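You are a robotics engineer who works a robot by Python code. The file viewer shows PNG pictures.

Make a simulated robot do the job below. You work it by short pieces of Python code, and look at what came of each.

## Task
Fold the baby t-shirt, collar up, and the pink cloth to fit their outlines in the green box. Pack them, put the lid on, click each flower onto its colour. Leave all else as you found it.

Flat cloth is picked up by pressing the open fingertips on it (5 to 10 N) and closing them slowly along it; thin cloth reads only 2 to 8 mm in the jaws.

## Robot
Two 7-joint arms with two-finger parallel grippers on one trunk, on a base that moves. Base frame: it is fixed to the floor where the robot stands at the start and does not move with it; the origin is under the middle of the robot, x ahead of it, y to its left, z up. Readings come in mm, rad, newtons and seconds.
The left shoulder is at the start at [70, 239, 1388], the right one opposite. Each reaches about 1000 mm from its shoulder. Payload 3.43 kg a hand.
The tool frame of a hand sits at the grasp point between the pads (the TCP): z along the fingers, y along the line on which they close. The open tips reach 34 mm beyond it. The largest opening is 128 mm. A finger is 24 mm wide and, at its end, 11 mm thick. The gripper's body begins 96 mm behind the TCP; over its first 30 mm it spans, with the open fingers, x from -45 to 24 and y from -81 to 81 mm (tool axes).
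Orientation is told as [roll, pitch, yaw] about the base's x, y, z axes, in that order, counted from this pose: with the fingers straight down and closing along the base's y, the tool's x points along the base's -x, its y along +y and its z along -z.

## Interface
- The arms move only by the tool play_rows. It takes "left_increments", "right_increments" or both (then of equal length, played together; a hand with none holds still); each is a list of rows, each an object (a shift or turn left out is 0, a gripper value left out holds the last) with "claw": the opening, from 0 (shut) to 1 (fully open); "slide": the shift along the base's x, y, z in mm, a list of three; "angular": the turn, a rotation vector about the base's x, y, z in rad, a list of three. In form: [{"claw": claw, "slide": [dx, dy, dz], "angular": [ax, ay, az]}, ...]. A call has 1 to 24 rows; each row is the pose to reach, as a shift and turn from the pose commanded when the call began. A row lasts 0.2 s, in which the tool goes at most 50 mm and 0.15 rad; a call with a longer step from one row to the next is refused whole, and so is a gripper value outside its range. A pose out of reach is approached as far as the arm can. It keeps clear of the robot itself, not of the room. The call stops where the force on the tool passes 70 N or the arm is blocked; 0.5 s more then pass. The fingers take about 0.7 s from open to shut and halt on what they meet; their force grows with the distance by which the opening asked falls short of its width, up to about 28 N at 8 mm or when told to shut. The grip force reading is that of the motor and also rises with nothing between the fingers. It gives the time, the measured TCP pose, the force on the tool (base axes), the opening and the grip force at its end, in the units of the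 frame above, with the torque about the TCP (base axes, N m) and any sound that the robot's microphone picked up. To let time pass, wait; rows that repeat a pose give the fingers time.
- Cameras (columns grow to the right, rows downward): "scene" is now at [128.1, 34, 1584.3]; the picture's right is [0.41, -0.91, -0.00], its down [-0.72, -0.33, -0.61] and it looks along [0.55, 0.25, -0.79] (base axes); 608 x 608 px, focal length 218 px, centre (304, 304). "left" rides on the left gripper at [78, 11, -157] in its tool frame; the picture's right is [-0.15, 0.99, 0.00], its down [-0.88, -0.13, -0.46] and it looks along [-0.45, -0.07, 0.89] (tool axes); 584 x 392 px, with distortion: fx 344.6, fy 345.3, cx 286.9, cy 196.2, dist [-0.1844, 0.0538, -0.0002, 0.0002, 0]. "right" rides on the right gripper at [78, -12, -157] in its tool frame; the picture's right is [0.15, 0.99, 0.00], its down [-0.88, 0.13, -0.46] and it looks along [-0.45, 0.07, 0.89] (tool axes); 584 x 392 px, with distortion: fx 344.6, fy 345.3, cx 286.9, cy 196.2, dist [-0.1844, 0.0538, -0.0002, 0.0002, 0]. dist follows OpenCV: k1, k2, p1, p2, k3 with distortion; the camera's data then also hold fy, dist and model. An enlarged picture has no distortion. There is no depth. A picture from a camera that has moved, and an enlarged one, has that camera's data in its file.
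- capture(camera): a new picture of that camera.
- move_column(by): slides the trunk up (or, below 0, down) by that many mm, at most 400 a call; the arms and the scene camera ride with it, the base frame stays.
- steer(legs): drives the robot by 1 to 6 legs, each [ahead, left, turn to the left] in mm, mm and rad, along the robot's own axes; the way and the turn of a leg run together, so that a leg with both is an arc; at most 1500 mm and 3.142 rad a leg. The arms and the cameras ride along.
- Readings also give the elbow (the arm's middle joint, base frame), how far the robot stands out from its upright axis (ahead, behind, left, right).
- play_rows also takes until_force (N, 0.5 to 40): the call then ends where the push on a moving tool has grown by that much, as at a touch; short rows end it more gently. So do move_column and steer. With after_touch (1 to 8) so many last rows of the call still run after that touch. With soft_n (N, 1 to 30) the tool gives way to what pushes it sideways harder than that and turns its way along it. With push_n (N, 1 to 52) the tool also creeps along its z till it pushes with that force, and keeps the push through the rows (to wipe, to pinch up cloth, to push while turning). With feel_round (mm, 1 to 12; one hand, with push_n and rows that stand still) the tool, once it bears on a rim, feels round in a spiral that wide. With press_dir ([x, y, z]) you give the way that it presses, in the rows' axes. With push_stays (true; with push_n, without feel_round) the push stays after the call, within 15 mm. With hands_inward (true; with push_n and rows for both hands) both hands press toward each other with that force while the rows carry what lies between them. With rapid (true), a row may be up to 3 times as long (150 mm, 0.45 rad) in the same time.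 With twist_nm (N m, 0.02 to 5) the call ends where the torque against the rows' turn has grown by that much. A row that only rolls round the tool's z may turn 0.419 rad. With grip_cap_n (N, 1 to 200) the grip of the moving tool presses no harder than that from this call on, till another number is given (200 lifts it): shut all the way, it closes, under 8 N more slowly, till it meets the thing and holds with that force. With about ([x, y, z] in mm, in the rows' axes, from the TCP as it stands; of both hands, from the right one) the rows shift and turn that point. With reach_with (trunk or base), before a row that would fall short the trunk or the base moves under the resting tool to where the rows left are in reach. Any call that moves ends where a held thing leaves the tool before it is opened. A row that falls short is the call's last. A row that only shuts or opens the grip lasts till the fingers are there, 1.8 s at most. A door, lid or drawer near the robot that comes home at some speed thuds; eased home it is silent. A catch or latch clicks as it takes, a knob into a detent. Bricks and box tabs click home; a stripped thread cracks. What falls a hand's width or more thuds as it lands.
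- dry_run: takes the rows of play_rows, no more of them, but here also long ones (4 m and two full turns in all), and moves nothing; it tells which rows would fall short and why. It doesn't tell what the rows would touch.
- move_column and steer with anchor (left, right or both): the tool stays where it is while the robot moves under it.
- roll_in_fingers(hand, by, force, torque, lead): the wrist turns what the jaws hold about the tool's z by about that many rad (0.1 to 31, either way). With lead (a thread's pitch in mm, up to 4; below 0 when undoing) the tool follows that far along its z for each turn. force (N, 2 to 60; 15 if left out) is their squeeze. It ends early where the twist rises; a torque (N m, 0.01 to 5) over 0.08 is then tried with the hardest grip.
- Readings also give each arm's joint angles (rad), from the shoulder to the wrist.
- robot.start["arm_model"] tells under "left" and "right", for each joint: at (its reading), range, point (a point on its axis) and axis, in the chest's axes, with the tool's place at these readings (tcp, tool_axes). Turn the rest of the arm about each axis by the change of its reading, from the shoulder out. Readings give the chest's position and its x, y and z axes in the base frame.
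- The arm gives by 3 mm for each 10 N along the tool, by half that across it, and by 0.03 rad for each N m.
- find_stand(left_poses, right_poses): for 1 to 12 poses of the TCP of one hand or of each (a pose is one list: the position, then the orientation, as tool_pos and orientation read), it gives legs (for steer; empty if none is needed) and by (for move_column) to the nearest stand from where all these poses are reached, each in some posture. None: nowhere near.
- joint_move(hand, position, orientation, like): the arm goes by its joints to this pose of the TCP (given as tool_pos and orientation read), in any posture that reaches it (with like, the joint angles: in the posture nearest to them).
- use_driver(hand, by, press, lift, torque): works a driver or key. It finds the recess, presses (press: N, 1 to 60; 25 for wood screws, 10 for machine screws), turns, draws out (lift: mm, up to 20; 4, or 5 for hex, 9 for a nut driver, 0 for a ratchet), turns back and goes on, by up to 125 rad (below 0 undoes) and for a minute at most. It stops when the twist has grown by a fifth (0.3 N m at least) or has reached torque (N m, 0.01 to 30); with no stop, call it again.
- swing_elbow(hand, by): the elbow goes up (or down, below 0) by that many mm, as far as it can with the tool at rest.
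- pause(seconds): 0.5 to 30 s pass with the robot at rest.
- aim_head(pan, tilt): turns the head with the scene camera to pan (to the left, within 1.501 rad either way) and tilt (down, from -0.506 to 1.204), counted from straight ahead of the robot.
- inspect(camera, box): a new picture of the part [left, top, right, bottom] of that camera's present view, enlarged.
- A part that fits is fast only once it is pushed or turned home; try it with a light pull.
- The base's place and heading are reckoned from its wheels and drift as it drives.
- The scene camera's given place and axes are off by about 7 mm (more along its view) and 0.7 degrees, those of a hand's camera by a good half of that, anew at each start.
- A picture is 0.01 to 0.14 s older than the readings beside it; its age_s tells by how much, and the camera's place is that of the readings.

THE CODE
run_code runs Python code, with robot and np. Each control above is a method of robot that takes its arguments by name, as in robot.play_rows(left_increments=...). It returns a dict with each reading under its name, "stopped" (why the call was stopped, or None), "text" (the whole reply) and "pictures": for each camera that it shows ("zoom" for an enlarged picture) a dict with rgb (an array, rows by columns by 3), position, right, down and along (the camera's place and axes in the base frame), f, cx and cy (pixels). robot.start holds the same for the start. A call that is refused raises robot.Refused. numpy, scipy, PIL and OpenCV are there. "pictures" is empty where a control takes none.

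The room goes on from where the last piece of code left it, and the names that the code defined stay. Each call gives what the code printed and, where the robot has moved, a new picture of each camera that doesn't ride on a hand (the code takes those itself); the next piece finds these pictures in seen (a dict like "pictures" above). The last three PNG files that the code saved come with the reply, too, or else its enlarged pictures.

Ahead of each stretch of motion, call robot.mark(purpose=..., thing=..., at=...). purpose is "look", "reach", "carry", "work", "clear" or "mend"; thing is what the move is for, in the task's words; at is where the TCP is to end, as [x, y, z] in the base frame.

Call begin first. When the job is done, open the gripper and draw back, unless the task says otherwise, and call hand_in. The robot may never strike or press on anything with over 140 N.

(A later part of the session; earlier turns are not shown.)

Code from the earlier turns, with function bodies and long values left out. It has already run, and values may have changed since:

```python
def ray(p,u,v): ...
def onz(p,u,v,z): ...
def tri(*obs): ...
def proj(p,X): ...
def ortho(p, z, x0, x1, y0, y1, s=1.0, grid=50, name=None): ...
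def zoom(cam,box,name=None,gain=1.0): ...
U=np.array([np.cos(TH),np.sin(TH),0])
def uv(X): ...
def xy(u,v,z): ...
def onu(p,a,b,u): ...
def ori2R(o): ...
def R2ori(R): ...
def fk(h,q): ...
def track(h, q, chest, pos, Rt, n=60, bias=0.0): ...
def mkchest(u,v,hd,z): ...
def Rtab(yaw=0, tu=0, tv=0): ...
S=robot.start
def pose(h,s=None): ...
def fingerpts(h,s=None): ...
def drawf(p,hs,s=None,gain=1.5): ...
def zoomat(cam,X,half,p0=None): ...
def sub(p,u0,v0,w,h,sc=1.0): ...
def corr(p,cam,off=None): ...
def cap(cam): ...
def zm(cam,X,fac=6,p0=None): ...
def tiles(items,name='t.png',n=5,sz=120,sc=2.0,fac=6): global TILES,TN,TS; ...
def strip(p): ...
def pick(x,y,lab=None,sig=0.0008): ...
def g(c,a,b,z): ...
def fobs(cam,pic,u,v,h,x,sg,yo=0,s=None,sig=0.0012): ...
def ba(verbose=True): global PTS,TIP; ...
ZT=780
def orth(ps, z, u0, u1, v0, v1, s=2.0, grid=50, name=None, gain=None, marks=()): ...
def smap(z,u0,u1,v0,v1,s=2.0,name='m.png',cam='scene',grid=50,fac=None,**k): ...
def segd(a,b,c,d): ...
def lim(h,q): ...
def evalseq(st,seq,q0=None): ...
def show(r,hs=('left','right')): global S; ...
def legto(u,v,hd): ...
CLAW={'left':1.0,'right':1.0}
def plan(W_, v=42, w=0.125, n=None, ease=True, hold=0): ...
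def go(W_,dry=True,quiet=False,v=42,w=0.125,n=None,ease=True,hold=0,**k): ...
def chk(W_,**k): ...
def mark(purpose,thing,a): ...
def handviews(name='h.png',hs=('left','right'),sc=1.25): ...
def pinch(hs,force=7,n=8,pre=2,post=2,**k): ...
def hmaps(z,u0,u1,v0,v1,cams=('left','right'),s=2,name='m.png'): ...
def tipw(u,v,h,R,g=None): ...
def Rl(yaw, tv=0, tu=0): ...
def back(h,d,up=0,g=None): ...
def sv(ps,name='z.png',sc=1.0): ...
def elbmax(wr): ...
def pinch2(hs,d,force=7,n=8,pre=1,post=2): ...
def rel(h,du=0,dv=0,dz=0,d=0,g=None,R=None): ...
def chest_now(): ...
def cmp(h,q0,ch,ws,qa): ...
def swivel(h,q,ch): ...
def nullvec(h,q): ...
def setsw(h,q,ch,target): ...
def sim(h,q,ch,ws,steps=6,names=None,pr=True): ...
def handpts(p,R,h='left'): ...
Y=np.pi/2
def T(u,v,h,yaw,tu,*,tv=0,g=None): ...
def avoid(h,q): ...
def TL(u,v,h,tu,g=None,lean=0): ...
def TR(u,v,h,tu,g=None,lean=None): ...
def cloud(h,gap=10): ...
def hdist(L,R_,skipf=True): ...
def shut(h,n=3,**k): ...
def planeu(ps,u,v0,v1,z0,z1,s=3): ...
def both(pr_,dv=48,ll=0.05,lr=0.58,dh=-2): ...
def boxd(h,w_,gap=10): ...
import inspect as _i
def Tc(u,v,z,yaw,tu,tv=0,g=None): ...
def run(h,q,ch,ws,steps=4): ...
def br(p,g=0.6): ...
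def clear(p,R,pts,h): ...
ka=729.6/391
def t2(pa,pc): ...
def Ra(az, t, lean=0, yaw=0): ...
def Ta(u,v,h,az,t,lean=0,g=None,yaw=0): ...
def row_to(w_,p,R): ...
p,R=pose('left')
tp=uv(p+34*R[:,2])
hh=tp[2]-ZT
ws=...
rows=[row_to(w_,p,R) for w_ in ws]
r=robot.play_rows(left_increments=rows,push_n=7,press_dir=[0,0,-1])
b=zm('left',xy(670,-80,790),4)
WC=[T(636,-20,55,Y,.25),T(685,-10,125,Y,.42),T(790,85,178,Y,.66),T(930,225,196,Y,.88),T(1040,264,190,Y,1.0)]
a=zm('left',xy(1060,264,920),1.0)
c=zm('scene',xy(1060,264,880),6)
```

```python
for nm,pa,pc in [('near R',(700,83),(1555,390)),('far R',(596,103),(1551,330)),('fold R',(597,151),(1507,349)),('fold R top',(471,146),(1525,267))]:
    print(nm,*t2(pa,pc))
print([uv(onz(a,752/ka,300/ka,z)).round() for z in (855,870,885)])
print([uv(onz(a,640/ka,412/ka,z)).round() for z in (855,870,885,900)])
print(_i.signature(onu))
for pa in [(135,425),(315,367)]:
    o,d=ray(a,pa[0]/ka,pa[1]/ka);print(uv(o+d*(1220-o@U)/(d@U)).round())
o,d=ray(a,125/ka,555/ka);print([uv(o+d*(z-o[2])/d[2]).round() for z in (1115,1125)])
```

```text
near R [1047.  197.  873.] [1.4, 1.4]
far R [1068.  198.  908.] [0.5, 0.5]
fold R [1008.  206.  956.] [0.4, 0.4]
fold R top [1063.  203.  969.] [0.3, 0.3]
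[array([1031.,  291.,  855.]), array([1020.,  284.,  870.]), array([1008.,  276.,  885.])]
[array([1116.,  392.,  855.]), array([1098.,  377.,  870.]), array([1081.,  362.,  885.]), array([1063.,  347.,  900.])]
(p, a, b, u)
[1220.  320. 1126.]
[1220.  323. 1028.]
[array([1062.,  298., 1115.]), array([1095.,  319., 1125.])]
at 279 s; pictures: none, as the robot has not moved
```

```python
WL=[T(1110,265,150,Y,1.0),T(1147,265,108,Y,1.0),T(1141,265,90,Y,.93),T(1117,265,71,Y,.8),T(1088,265,48,Y,.63),T(1061,265,29,Y,.5),T(1046,265,20,Y,.43)]
q=sim('left',S['left_joint angles'],chest_now(),WL);print([boxd('left',w_,10) for w_ in WL])
go({'left':WL},v=20,w=.08)
a=zm('left',xy(1080,264,790),1.2);c=zm('scene',xy(1080,264,800),8);sv([a,c],'z.png',1.2)
_=hmaps(792,980,1200,160,370,cams=('scene','left'),s=3.4)
```

```text
0       e0/0.00 (2, 0.87) sw 0.59 elb [ 553.  341. 1068.] maxv 361 wr [ 883.  265. 1076.] shelf 32 wall 174 [ 0.1   0.47  0.09  1.53  0.11 -0.73  1.98]
1       e0/0.00 (2, 0.85) sw 0.56 elb [ 589.  319. 1074.] maxv 338 wr [ 920.  265. 1034.] shelf 36 wall 196 [ 0.21  0.45  0.05  1.28  0.11 -0.57  1.95]
2       e0/0.00 (2, 0.87) sw 0.59 elb [ 594.  321. 1078.] maxv 321 wr [ 925.  265. 1031.] shelf 67 wall 194 [ 0.22  0.46  0.02  1.26  0.15 -0.62  1.94]
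3       e0/0.00 (2, 0.89) sw 0.63 elb [ 594.  331. 1081.] maxv 331 wr [ 923.  265. 1039.] shelf 63 wall 184 [ 0.22  0.49 -0.01  1.28  0.23 -0.76  1.92]
4       e0/0.00 (2, 0.91) sw 0.66 elb [ 601.  336. 1087.] maxv 336 wr [ 929.  265. 1046.] shelf 54 wall 179 [ 0.23  0.51 -0.04  1.28  0.32 -0.93  1.9 ]
5       e0/0.00 (2, 0.92) sw 0.67 elb [ 604.  338. 1090.] maxv 338 wr [ 932.  265. 1046.] shelf 52 wall 177 [ 0.24  0.52 -0.06  1.27  0.37 -1.04  1.88]
6       e0/0.00 (6, 0.9) sw 0.68 elb [ 607.  338. 1091.] maxv 338 wr [ 934.  265. 1045.] shelf 51 wall 177 [ 0.25  0.52 -0.06  1.26  0.4  -1.11  1.87]
[83, 49, 40, 34, 41, 44, 32]
15 rows
t 282.6 stopped: None | base [267.9, 14.5, -0.248] chest z 1442.3
  left [1031.9  265.1  832.2] z-axis [ 0.42 -0.   -0.91] x-axis [ 0. -1.  0.] F [ 0.8 -1.1 -1.4] gap 9.1 gf 28.2 elb [ 602.  339. 1087.] q [ 0.23  0.52 -0.04  1.29  0.39 -1.12  1.87]
  > left joints allow a turn about the tool's z of: [6.283, -3.142]
at 283 s; pictures: scene, z.png, m.png
```

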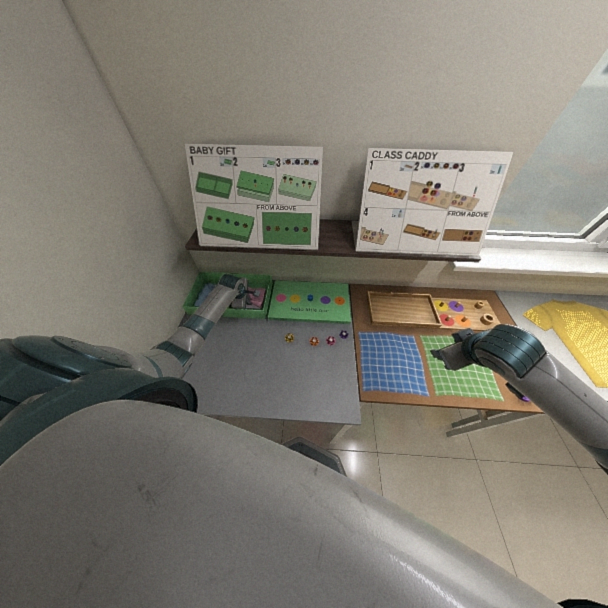

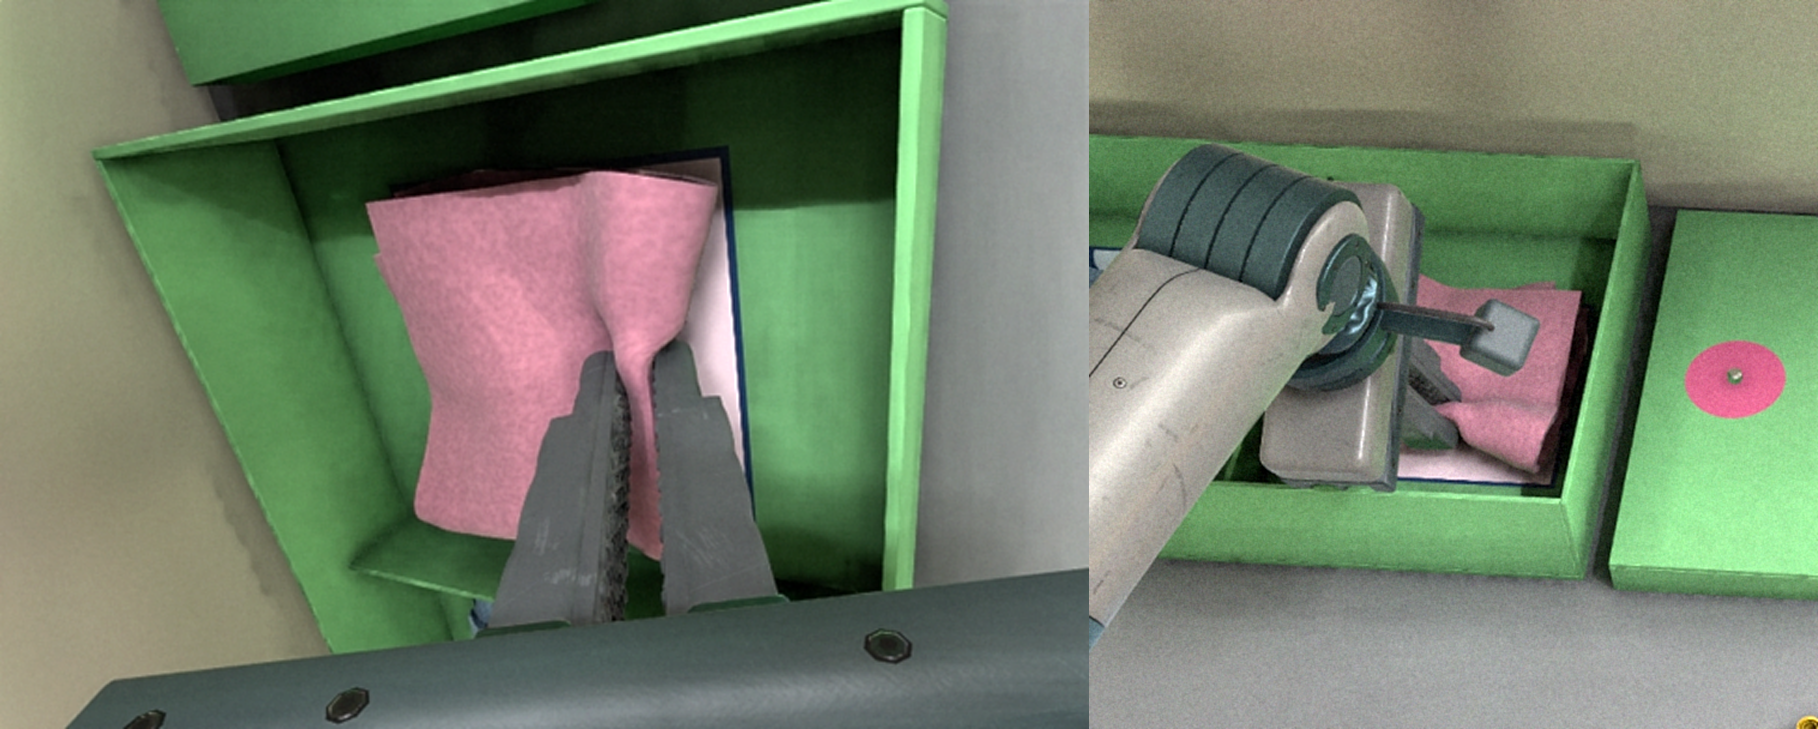

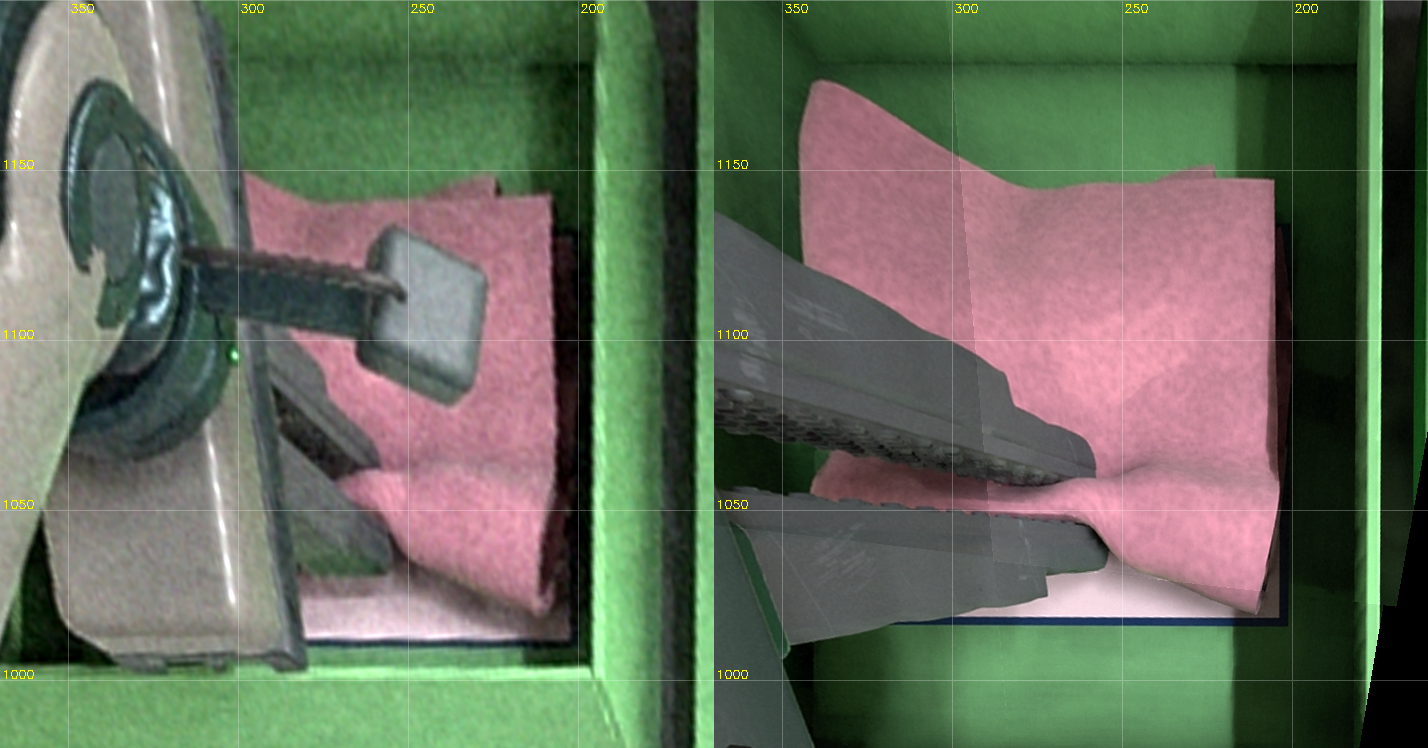

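```python
mark('clear','pink cloth',T(1020,240,115,Y,.55)[0])
go({'left':[T(1040,265,26,Y,.36,g=56)]},n=3,ease=False,hold=1)
a=zm('left',xy(1080,264,790),1.2);c=zm('scene',xy(1080,264,800),8);sv([a,c],'z.png',1.2)
```

```text
4 rows
t 283.5 stopped: None | base [267.9, 14.5, -0.248] chest z 1442.3
  left [1028.8  264.6  837. ] z-axis [ 0.35  0.   -0.94] x-axis [ 0. -1. -0.] F [ 0.2 -0.  -2.3] gap 56.3 gf 0.1 elb [ 614.  338. 1093.] q [ 0.27  0.53 -0.06  1.28  0.42 -1.21  1.86]
  > left joints allow a turn about the tool's z of: [6.109, -2.967]
at 284 s; pictures: scene, z.png
```

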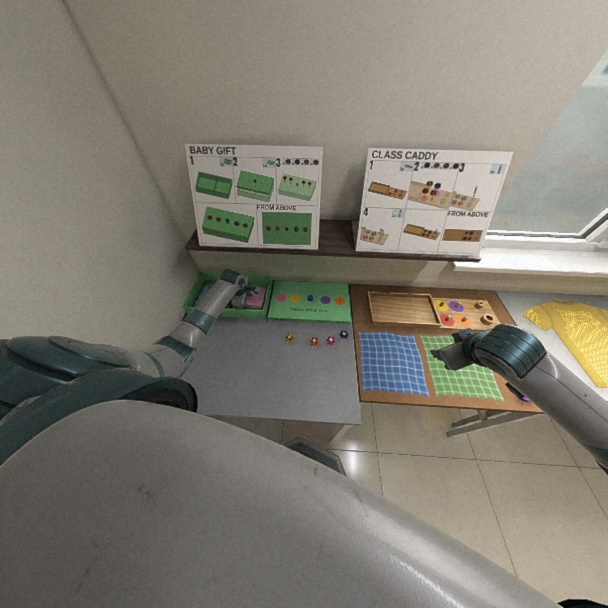

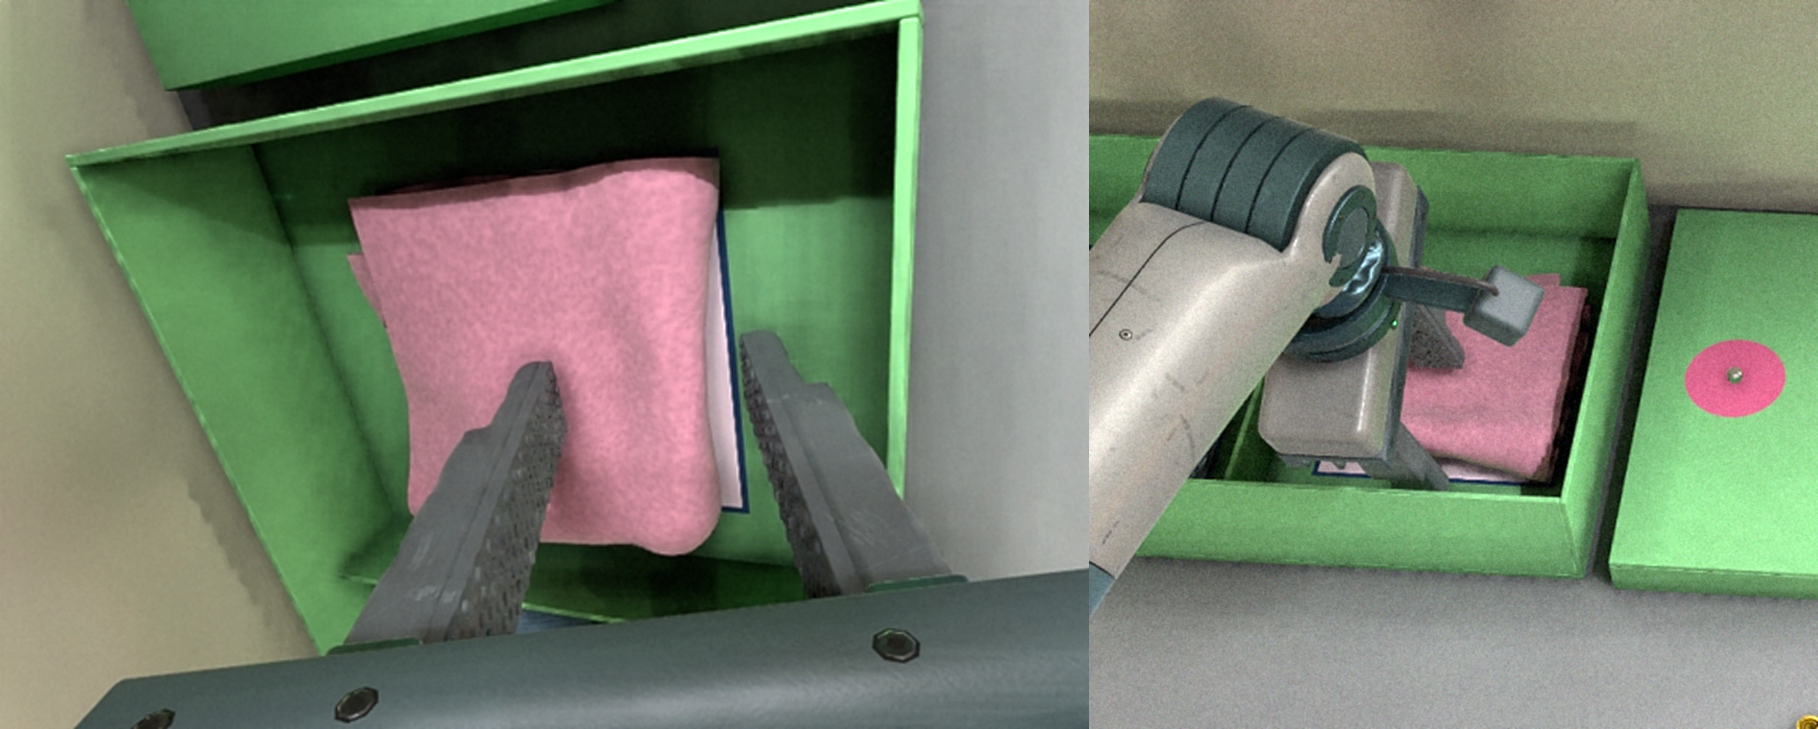

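```python
W5=[T(1034,265,60,Y,.42,g=56),T(1018,268,112,Y-.15,.56,g=60)]
sim('left',S['left_joint angles'],chest_now(),W5);print([boxd('left',w_,w_[2]) for w_ in W5])
go({'left':W5},v=32)
a=zm('left',xy(1080,280,790),1.3);c=zm('scene',xy(1080,350,800),5);sv([a,c],'z.png',1.2)
_=hmaps(794,980,1200,160,370,cams=('scene','left'),s=3.4)
```

```text
0       e0/0.00 (6, 0.77) sw 0.68 elb [ 597.  353. 1091.] maxv 353 wr [ 924.  265. 1086.] shelf 34 wall 162 [ 0.21  0.55 -0.03  1.42  0.41 -1.24  1.9 ]
1       e0/0.00 (6, 0.79) sw 0.77 elb [ 561.  392. 1095.] maxv 392 wr [ 875.  268. 1121.] shelf 37 wall 123 [ 0.08  0.61 -0.01  1.67  0.38 -1.22  1.88]
[16, 22]
4 rows
t 284.9 stopped: None | base [267.9, 14.5, -0.248] chest z 1442.9
  left [999.6 268.3 920.8] z-axis [ 0.53  0.   -0.85] x-axis [-0.12 -0.99 -0.08] F [-0.1 -0.6 -3. ] gap 59.1 gf 0.1 elb [ 558.  395. 1097.] q [ 0.07  0.62 -0.01  1.69  0.38 -1.22  1.89]
  > left joints allow a turn about the tool's z of: [6.283, -3.665]
at 285 s; pictures: scene, z.png, m.png
```

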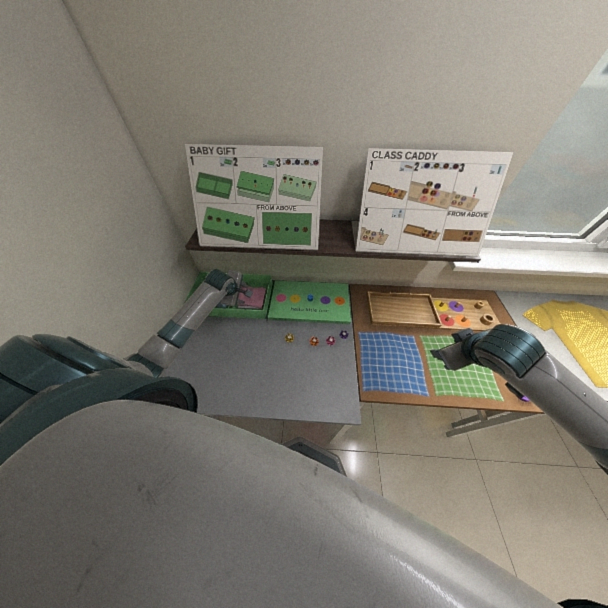

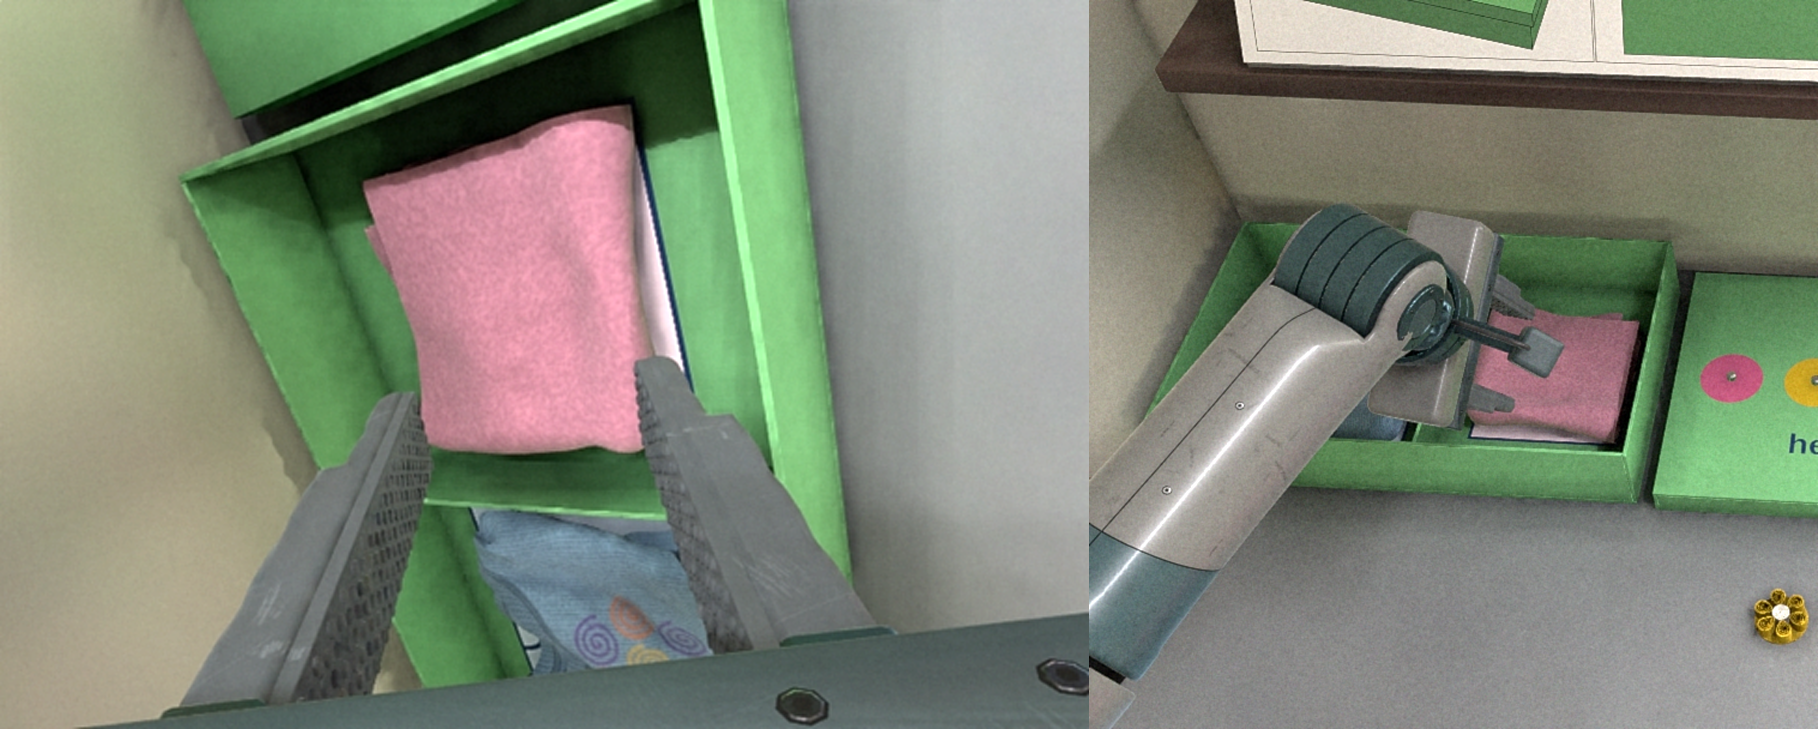

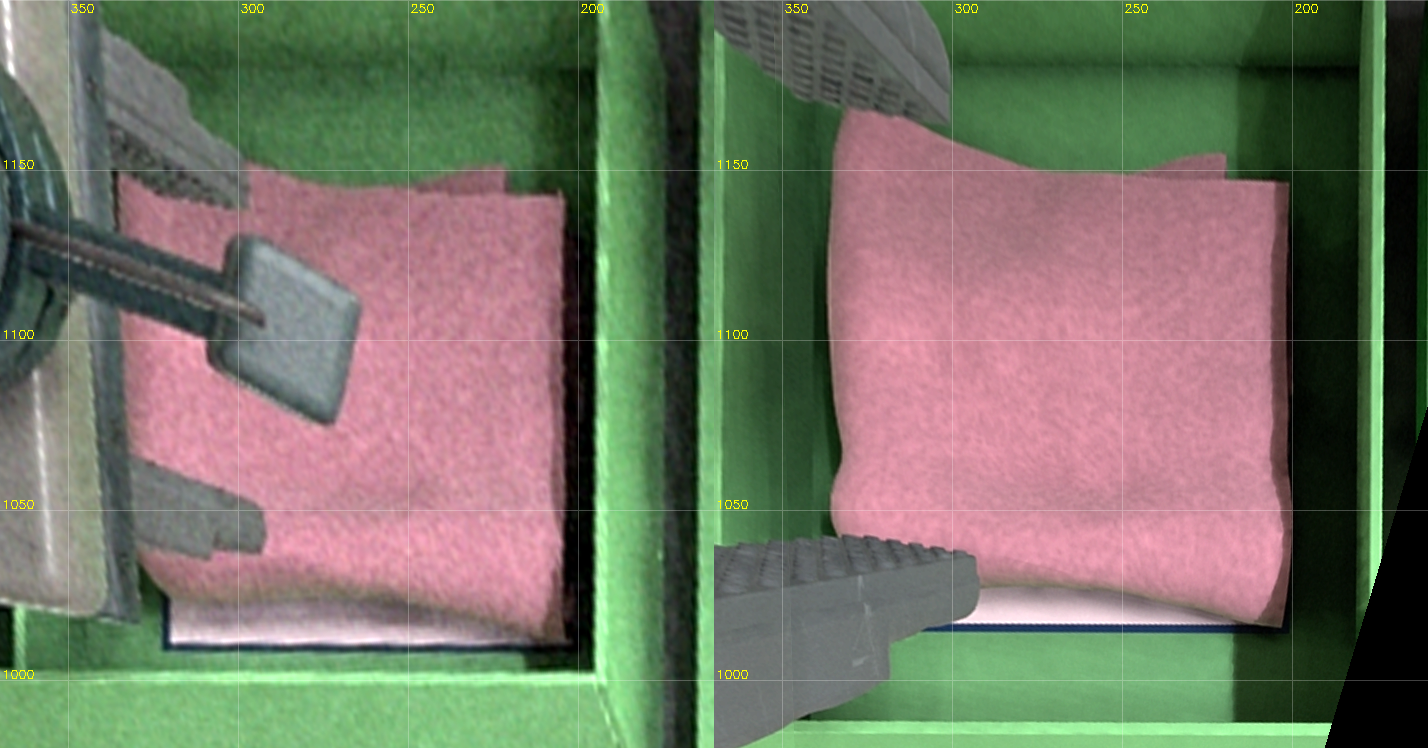

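```python
G=[T(1060,270,100,.8,.66,g=72),T(1125,272,70,.15,.7,g=80),T(1170,272,44,0,.62,g=80)]
G2=[T(1173,272,13,0,.56,g=80),T(1155,272,13,0,.56,g=80)]
sim('left',S['left_joint angles'],chest_now(),G+G2);print([boxd('left',w_,w_[2]) for w_ in G+G2]);chk({'left':G+G2},w=.14)
```

```text
0       e0/0.00 (4, 0.98) sw 1.01 elb [ 594.  420. 1131.] maxv 420 wr [ 895.  270. 1093.] shelf 33 wall 95 [ 0.15  0.74 -0.25  1.54  0.37 -0.97  1.46]
1       e0/0.00 (2, 1.18) sw 1.18 elb [ 656.  401. 1161.] maxv 419 wr [ 951.  272. 1056.] shelf 31 wall 114 [ 0.39  0.78 -0.57  1.22  0.42 -0.74  0.9 ]
2       e0/0.00 (4, 0.83) sw 1.18 elb [ 711.  347. 1176.] maxv 394 wr [1013.  272. 1044.] shelf 14 wall 168 [ 0.61  0.69 -0.71  0.86  0.65 -0.65  0.52]
3       e0/0.00 (4, 0.58) sw 1.14 elb [ 731.  306. 1178.] maxv 341 wr [1030.  272. 1022.] shelf 16 wall 209 [ 0.69  0.61 -0.73  0.62  0.78 -0.6   0.33]
4       e0/0.00 (4, 0.73) sw 1.18 elb [ 714.  332. 1171.] maxv 332 wr [1012.  272. 1022.] shelf 25 wall 183 [ 0.62  0.66 -0.73  0.77  0.71 -0.64  0.45]
[46, 22, 11, 8, 18]
13 rows every row is in reach
at 285 s; pictures: scene
```

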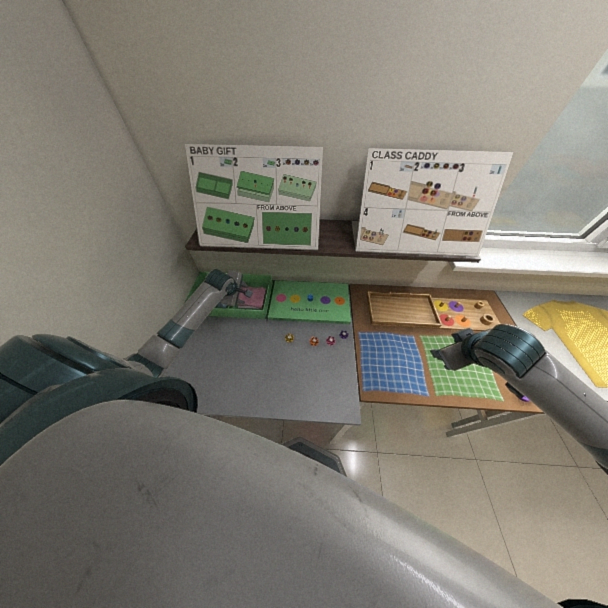

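```python
G=[T(1060,270,100,.8,.67,g=72),T(1125,272,70,.15,.72,g=80),T(1170,272,42,0,.66,g=80)]
mark('reach','pink cloth',G[-1][0])
go({'left':G},w=.14)
a=zm('left',xy(1130,270,790),1.2);c=zm('scene',xy(1100,270,800),8);sv([a,c],'z.png',1.2)
_=hmaps(794,980,1200,160,370,cams=('scene','left'),s=3.4)
```

```text
12 rows
t 287.9 stopped: None | base [267.9, 14.5, -0.248] chest z 1442.6
  left [1149.1  272.4  848.9] z-axis [ 0.61  0.   -0.79] x-axis [-0.79  0.   -0.61] F [ 0.3 -0.6 -2.7] gap 79.1 gf 0.0 elb [ 702.  356. 1171.] q [ 0.57  0.71 -0.69  0.91  0.58 -0.63  0.58]
  > left joints allow a turn about the tool's z of: [5.236, -4.712]
at 288 s; pictures: scene, z.png, m.png
```

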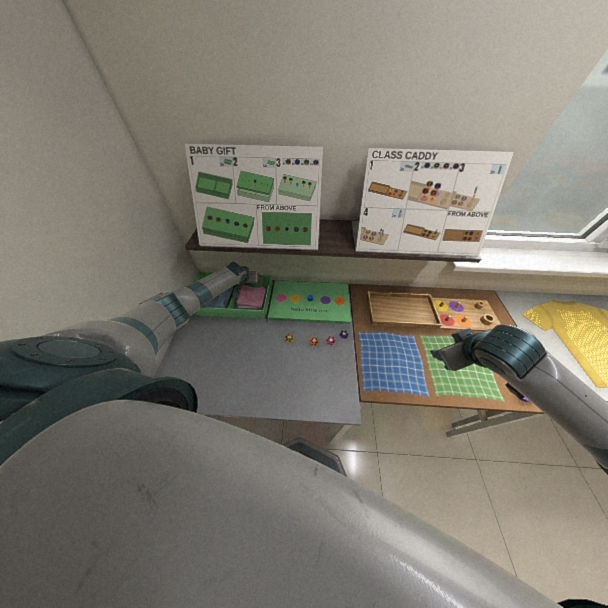

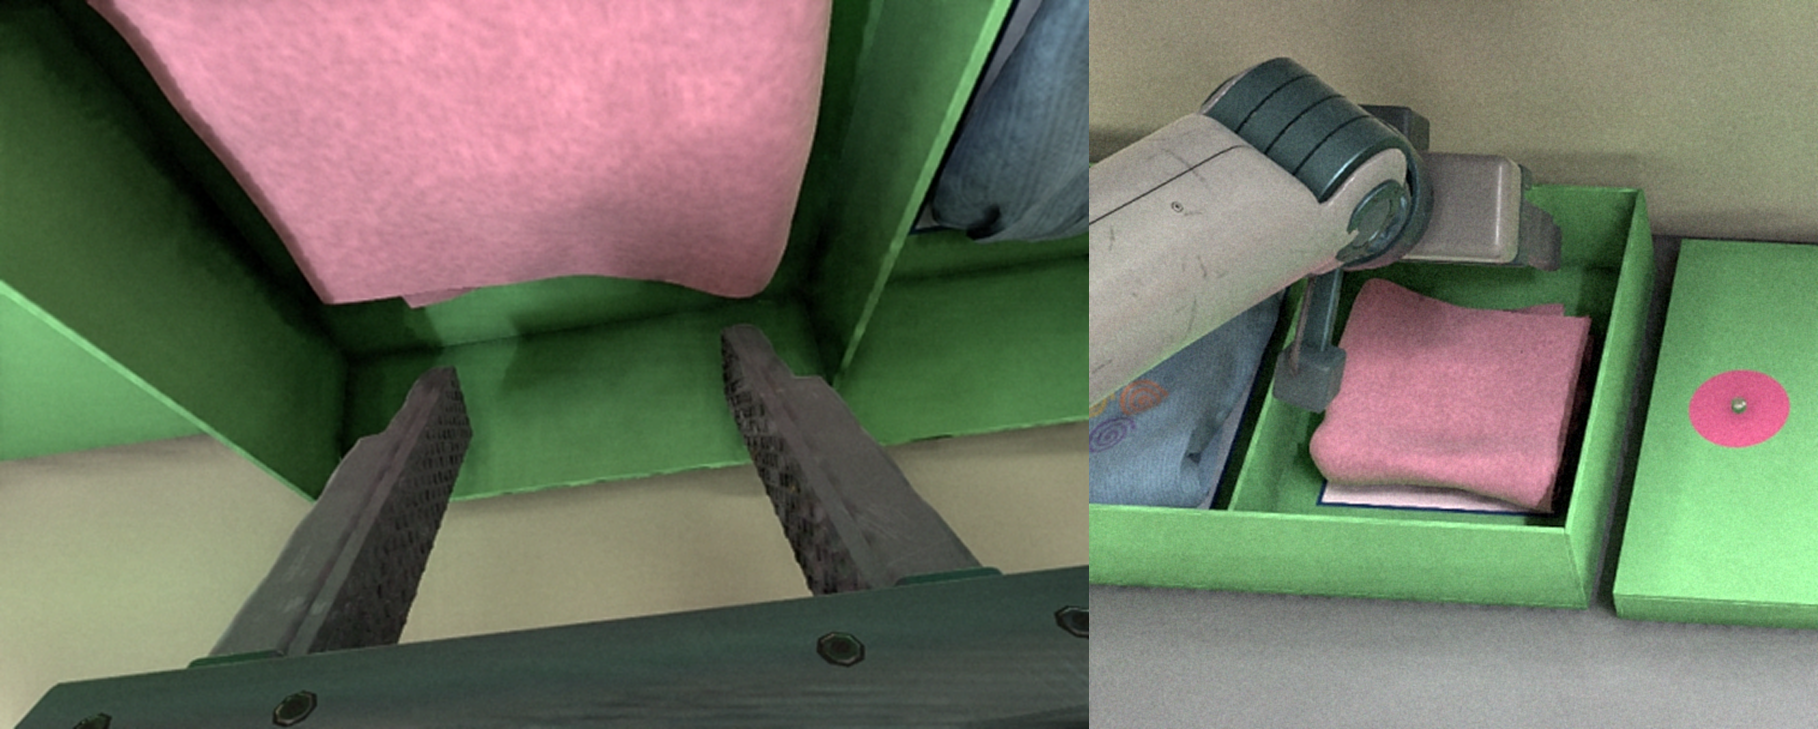

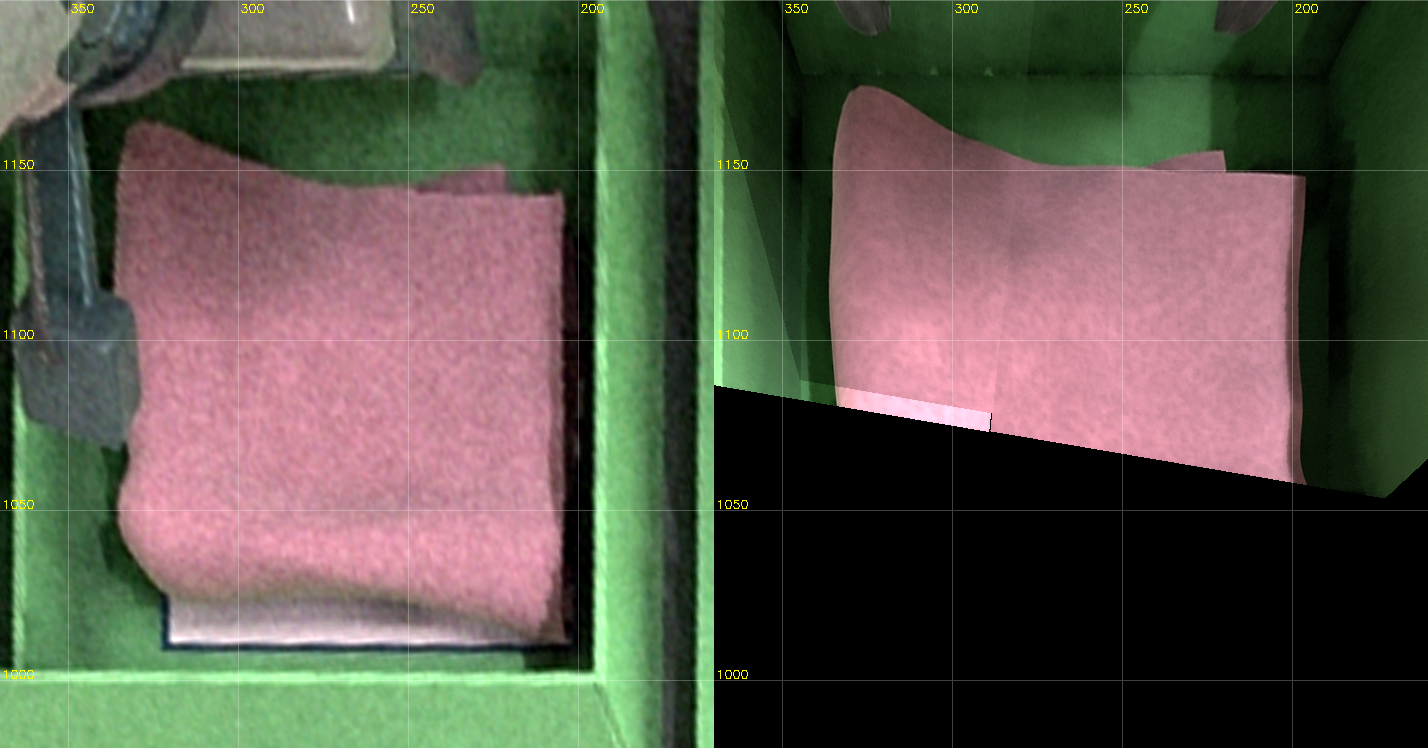

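```python
G2=[T(1173,272,24,0,.6,g=80),T(1172,272,13.5,0,.58,g=80),T(1159,272,13.5,0,.58,g=80)]
mark('work','pink cloth',G2[-1][0])
go({'left':G2},v=7,until_force=5)
a=zm('left',xy(1130,270,790),1.2);c=zm('scene',xy(1100,270,800),8);sv([a,c],'z.png',1.2)
_=hmaps(794,980,1200,160,370,cams=('scene','left'),s=3.4)
```

```text
7 rows
t 290.7 stopped: None | base [267.9, 14.5, -0.248] chest z 1442.6
  left [1140.4  271.8  822. ] z-axis [ 0.55 -0.   -0.84] x-axis [-0.84 -0.   -0.55] F [ 0.1 -1.  -3. ] gap 79.1 gf 0.1 elb [ 711.  340. 1171.] q [ 0.61  0.68 -0.74  0.81  0.69 -0.62  0.49]
  > left joints allow a turn about the tool's z of: [4.712, -4.538]
at 291 s; pictures: scene, z.png, m.png
```

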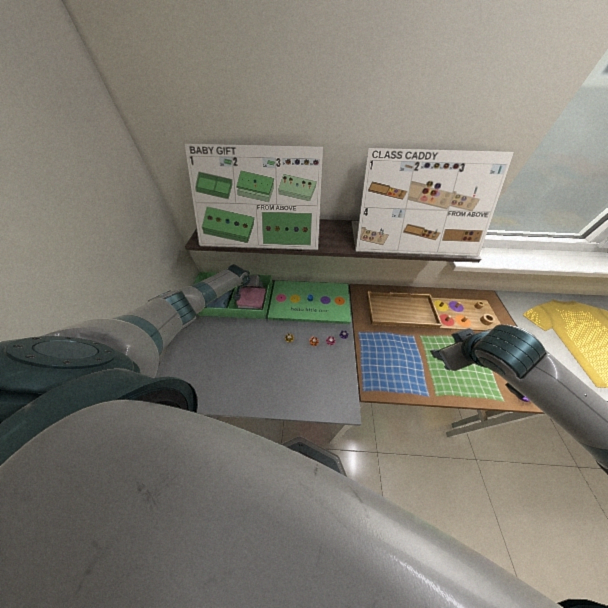

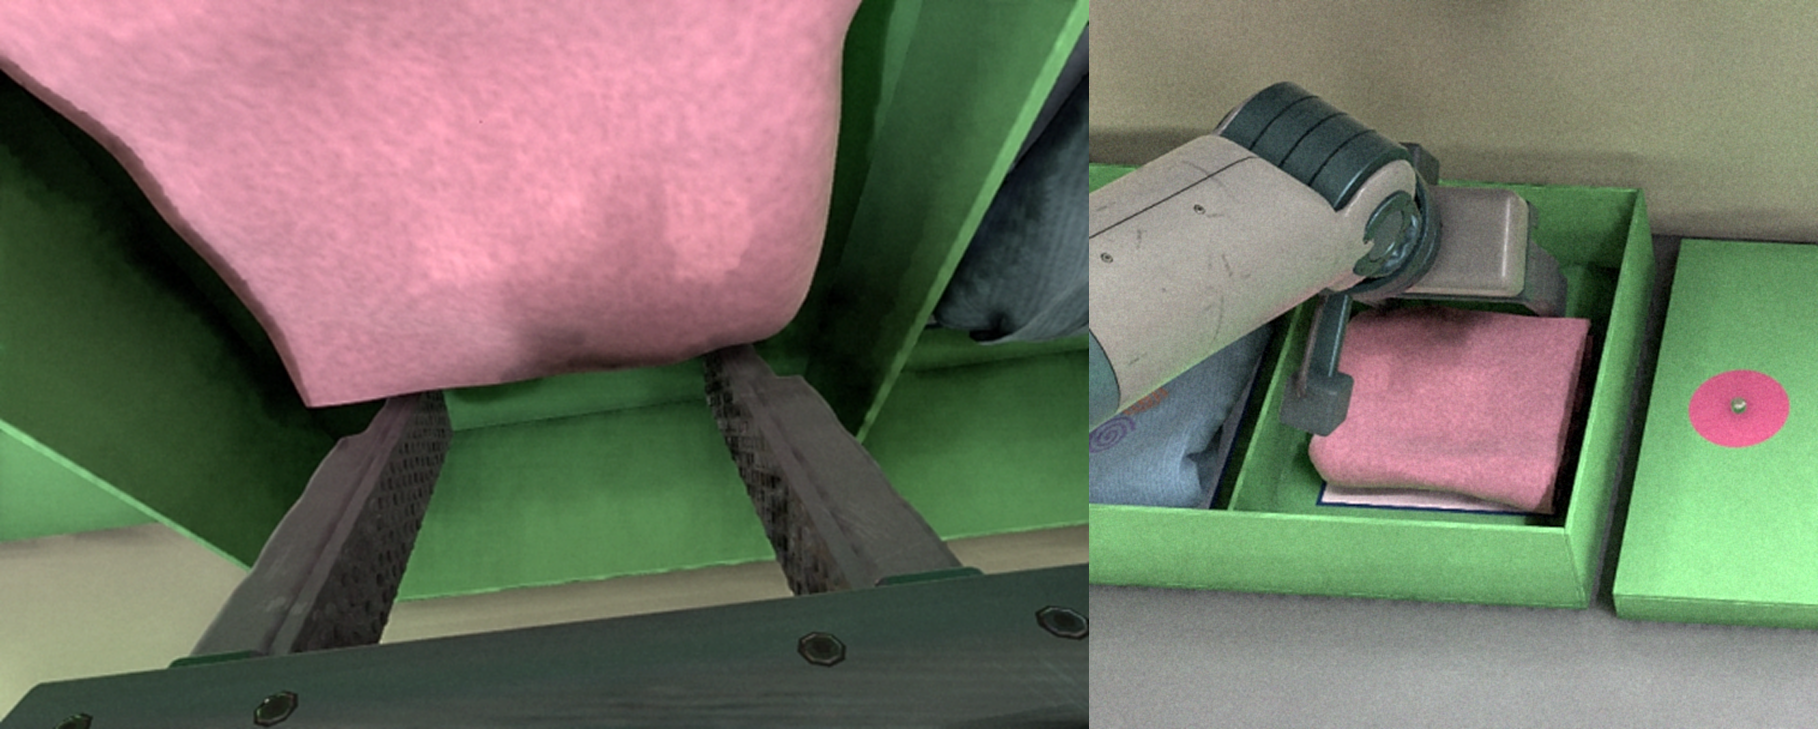

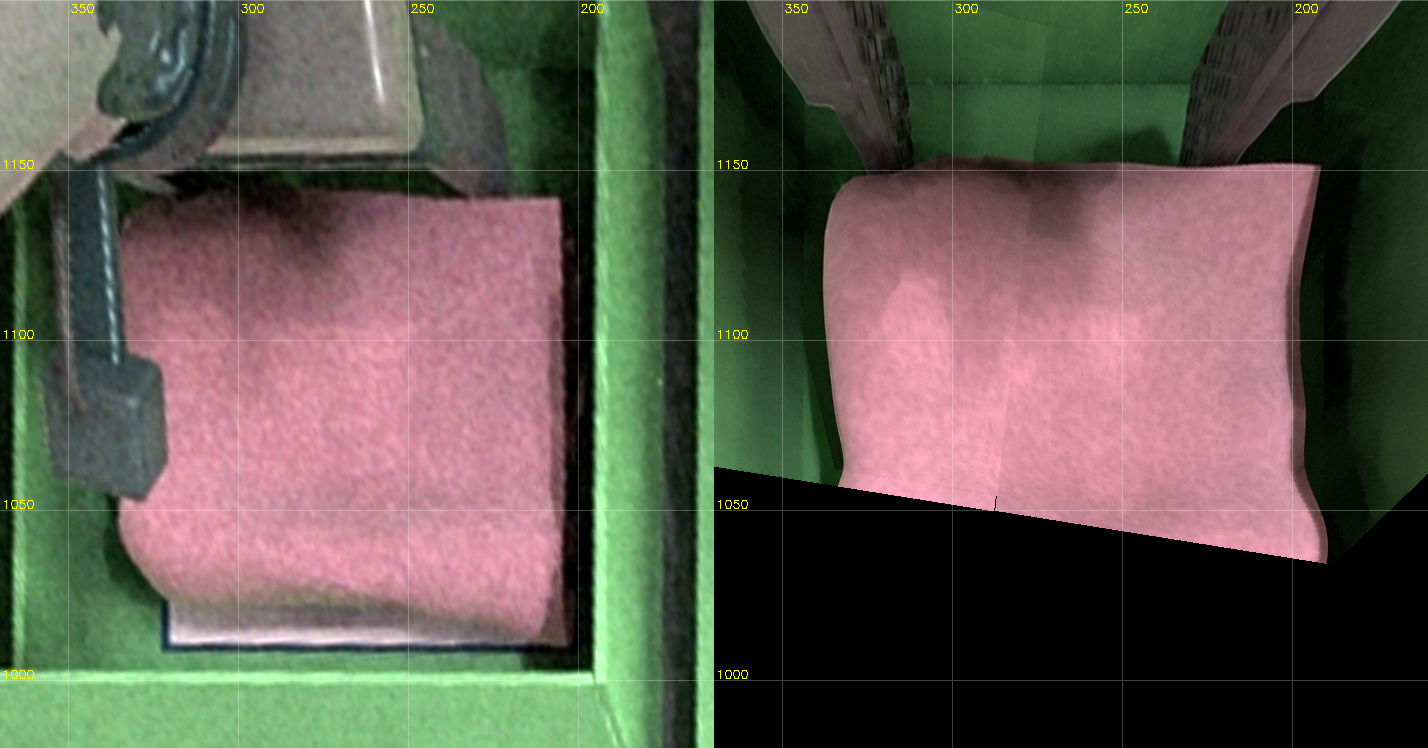

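```python
go({'left':[Ta(1154.5,272,13.5,.05,.58,0,80)]},n=2,ease=False)
W5=[Ta(1163,272,26,.04,.61,0,80),T(1150,268,56,0,.7,g=80),T(1100,235,105,0,.8,g=76),T(1050,150,118,0,.8,g=66)]
sim('left',S['left_joint angles'],chest_now(),W5);print([boxd('left',w_,w_[2]) for w_ in W5])
mark('clear','pink cloth',W5[-1][0])
go({'left':W5},v=34)
a=zm('left',xy(1080,150,800),1.0);c=zm('scene',xy(1080,350,800),5);sv([a,c],'z.png',1.2)
_=smap(797,960,1210,160,570,s=3,name='m.png')
```

```text
2 rows
t 291.5 stopped: None | base [267.9, 14.5, -0.248] chest z 1442.6
  left [1135.8  271.3  821.6] z-axis [ 0.55  0.03 -0.83] x-axis [-0.83 -0.04 -0.55] F [ 0.8 -1.2 -2.6] gap 79.1 gf 0.0 elb [ 706.  341. 1167.] q [ 0.59  0.68 -0.73  0.84  0.61 -0.65  0.61]
  > left joints allow a turn about the tool's z of: [4.887, -4.538]
0       e0/0.00 (4, 0.8) sw 1.19 elb [ 711.  339. 1170.] maxv 341 wr [1009.  266. 1027.] shelf 30 wall 176 [ 0.61  0.67 -0.73  0.83  0.61 -0.64  0.59]
1       e0/0.00 (4, 1.04) sw 1.23 elb [ 683.  380. 1168.] maxv 380 wr [ 976.  268. 1042.] shelf 30 wall 135 [ 0.5   0.76 -0.69  1.07  0.47 -0.65  0.75]
2       e0/0.00 (4, 1.05) sw 1.21 elb [ 637.  420. 1159.] maxv 420 wr [ 906.  235. 1073.] shelf 31 wall 95 [ 0.31  0.82 -0.59  1.47  0.2  -0.82  1.  ]
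3       e0/0.00 (4, 0.85) sw 1.07 elb [ 625.  392. 1130.] maxv 417 wr [ 856.  150. 1086.] shelf 55 wall 123 [ 0.28  0.72 -0.6   1.67  0.06 -1.05  1.08]
[16, 22, 27, 41]
8 rows
t 294.2 stopped: None | base [267.9, 14.5, -0.248] chest z 1443.5
  left [1024.8  149.7  922.4] z-axis [ 0.71  0.01 -0.7 ] x-axis [-0.7   0.   -0.71] F [ 0.4 -1.3 -3.9] gap 65.1 gf 0.0 elb [ 623.  393. 1130.] q [ 0.28  0.72 -0.59  1.68  0.06 -1.06  1.08]
  > left joints allow a turn about the tool's z of: [5.411, -3.142]
at 294 s; pictures: scene, z.png, m.png
```

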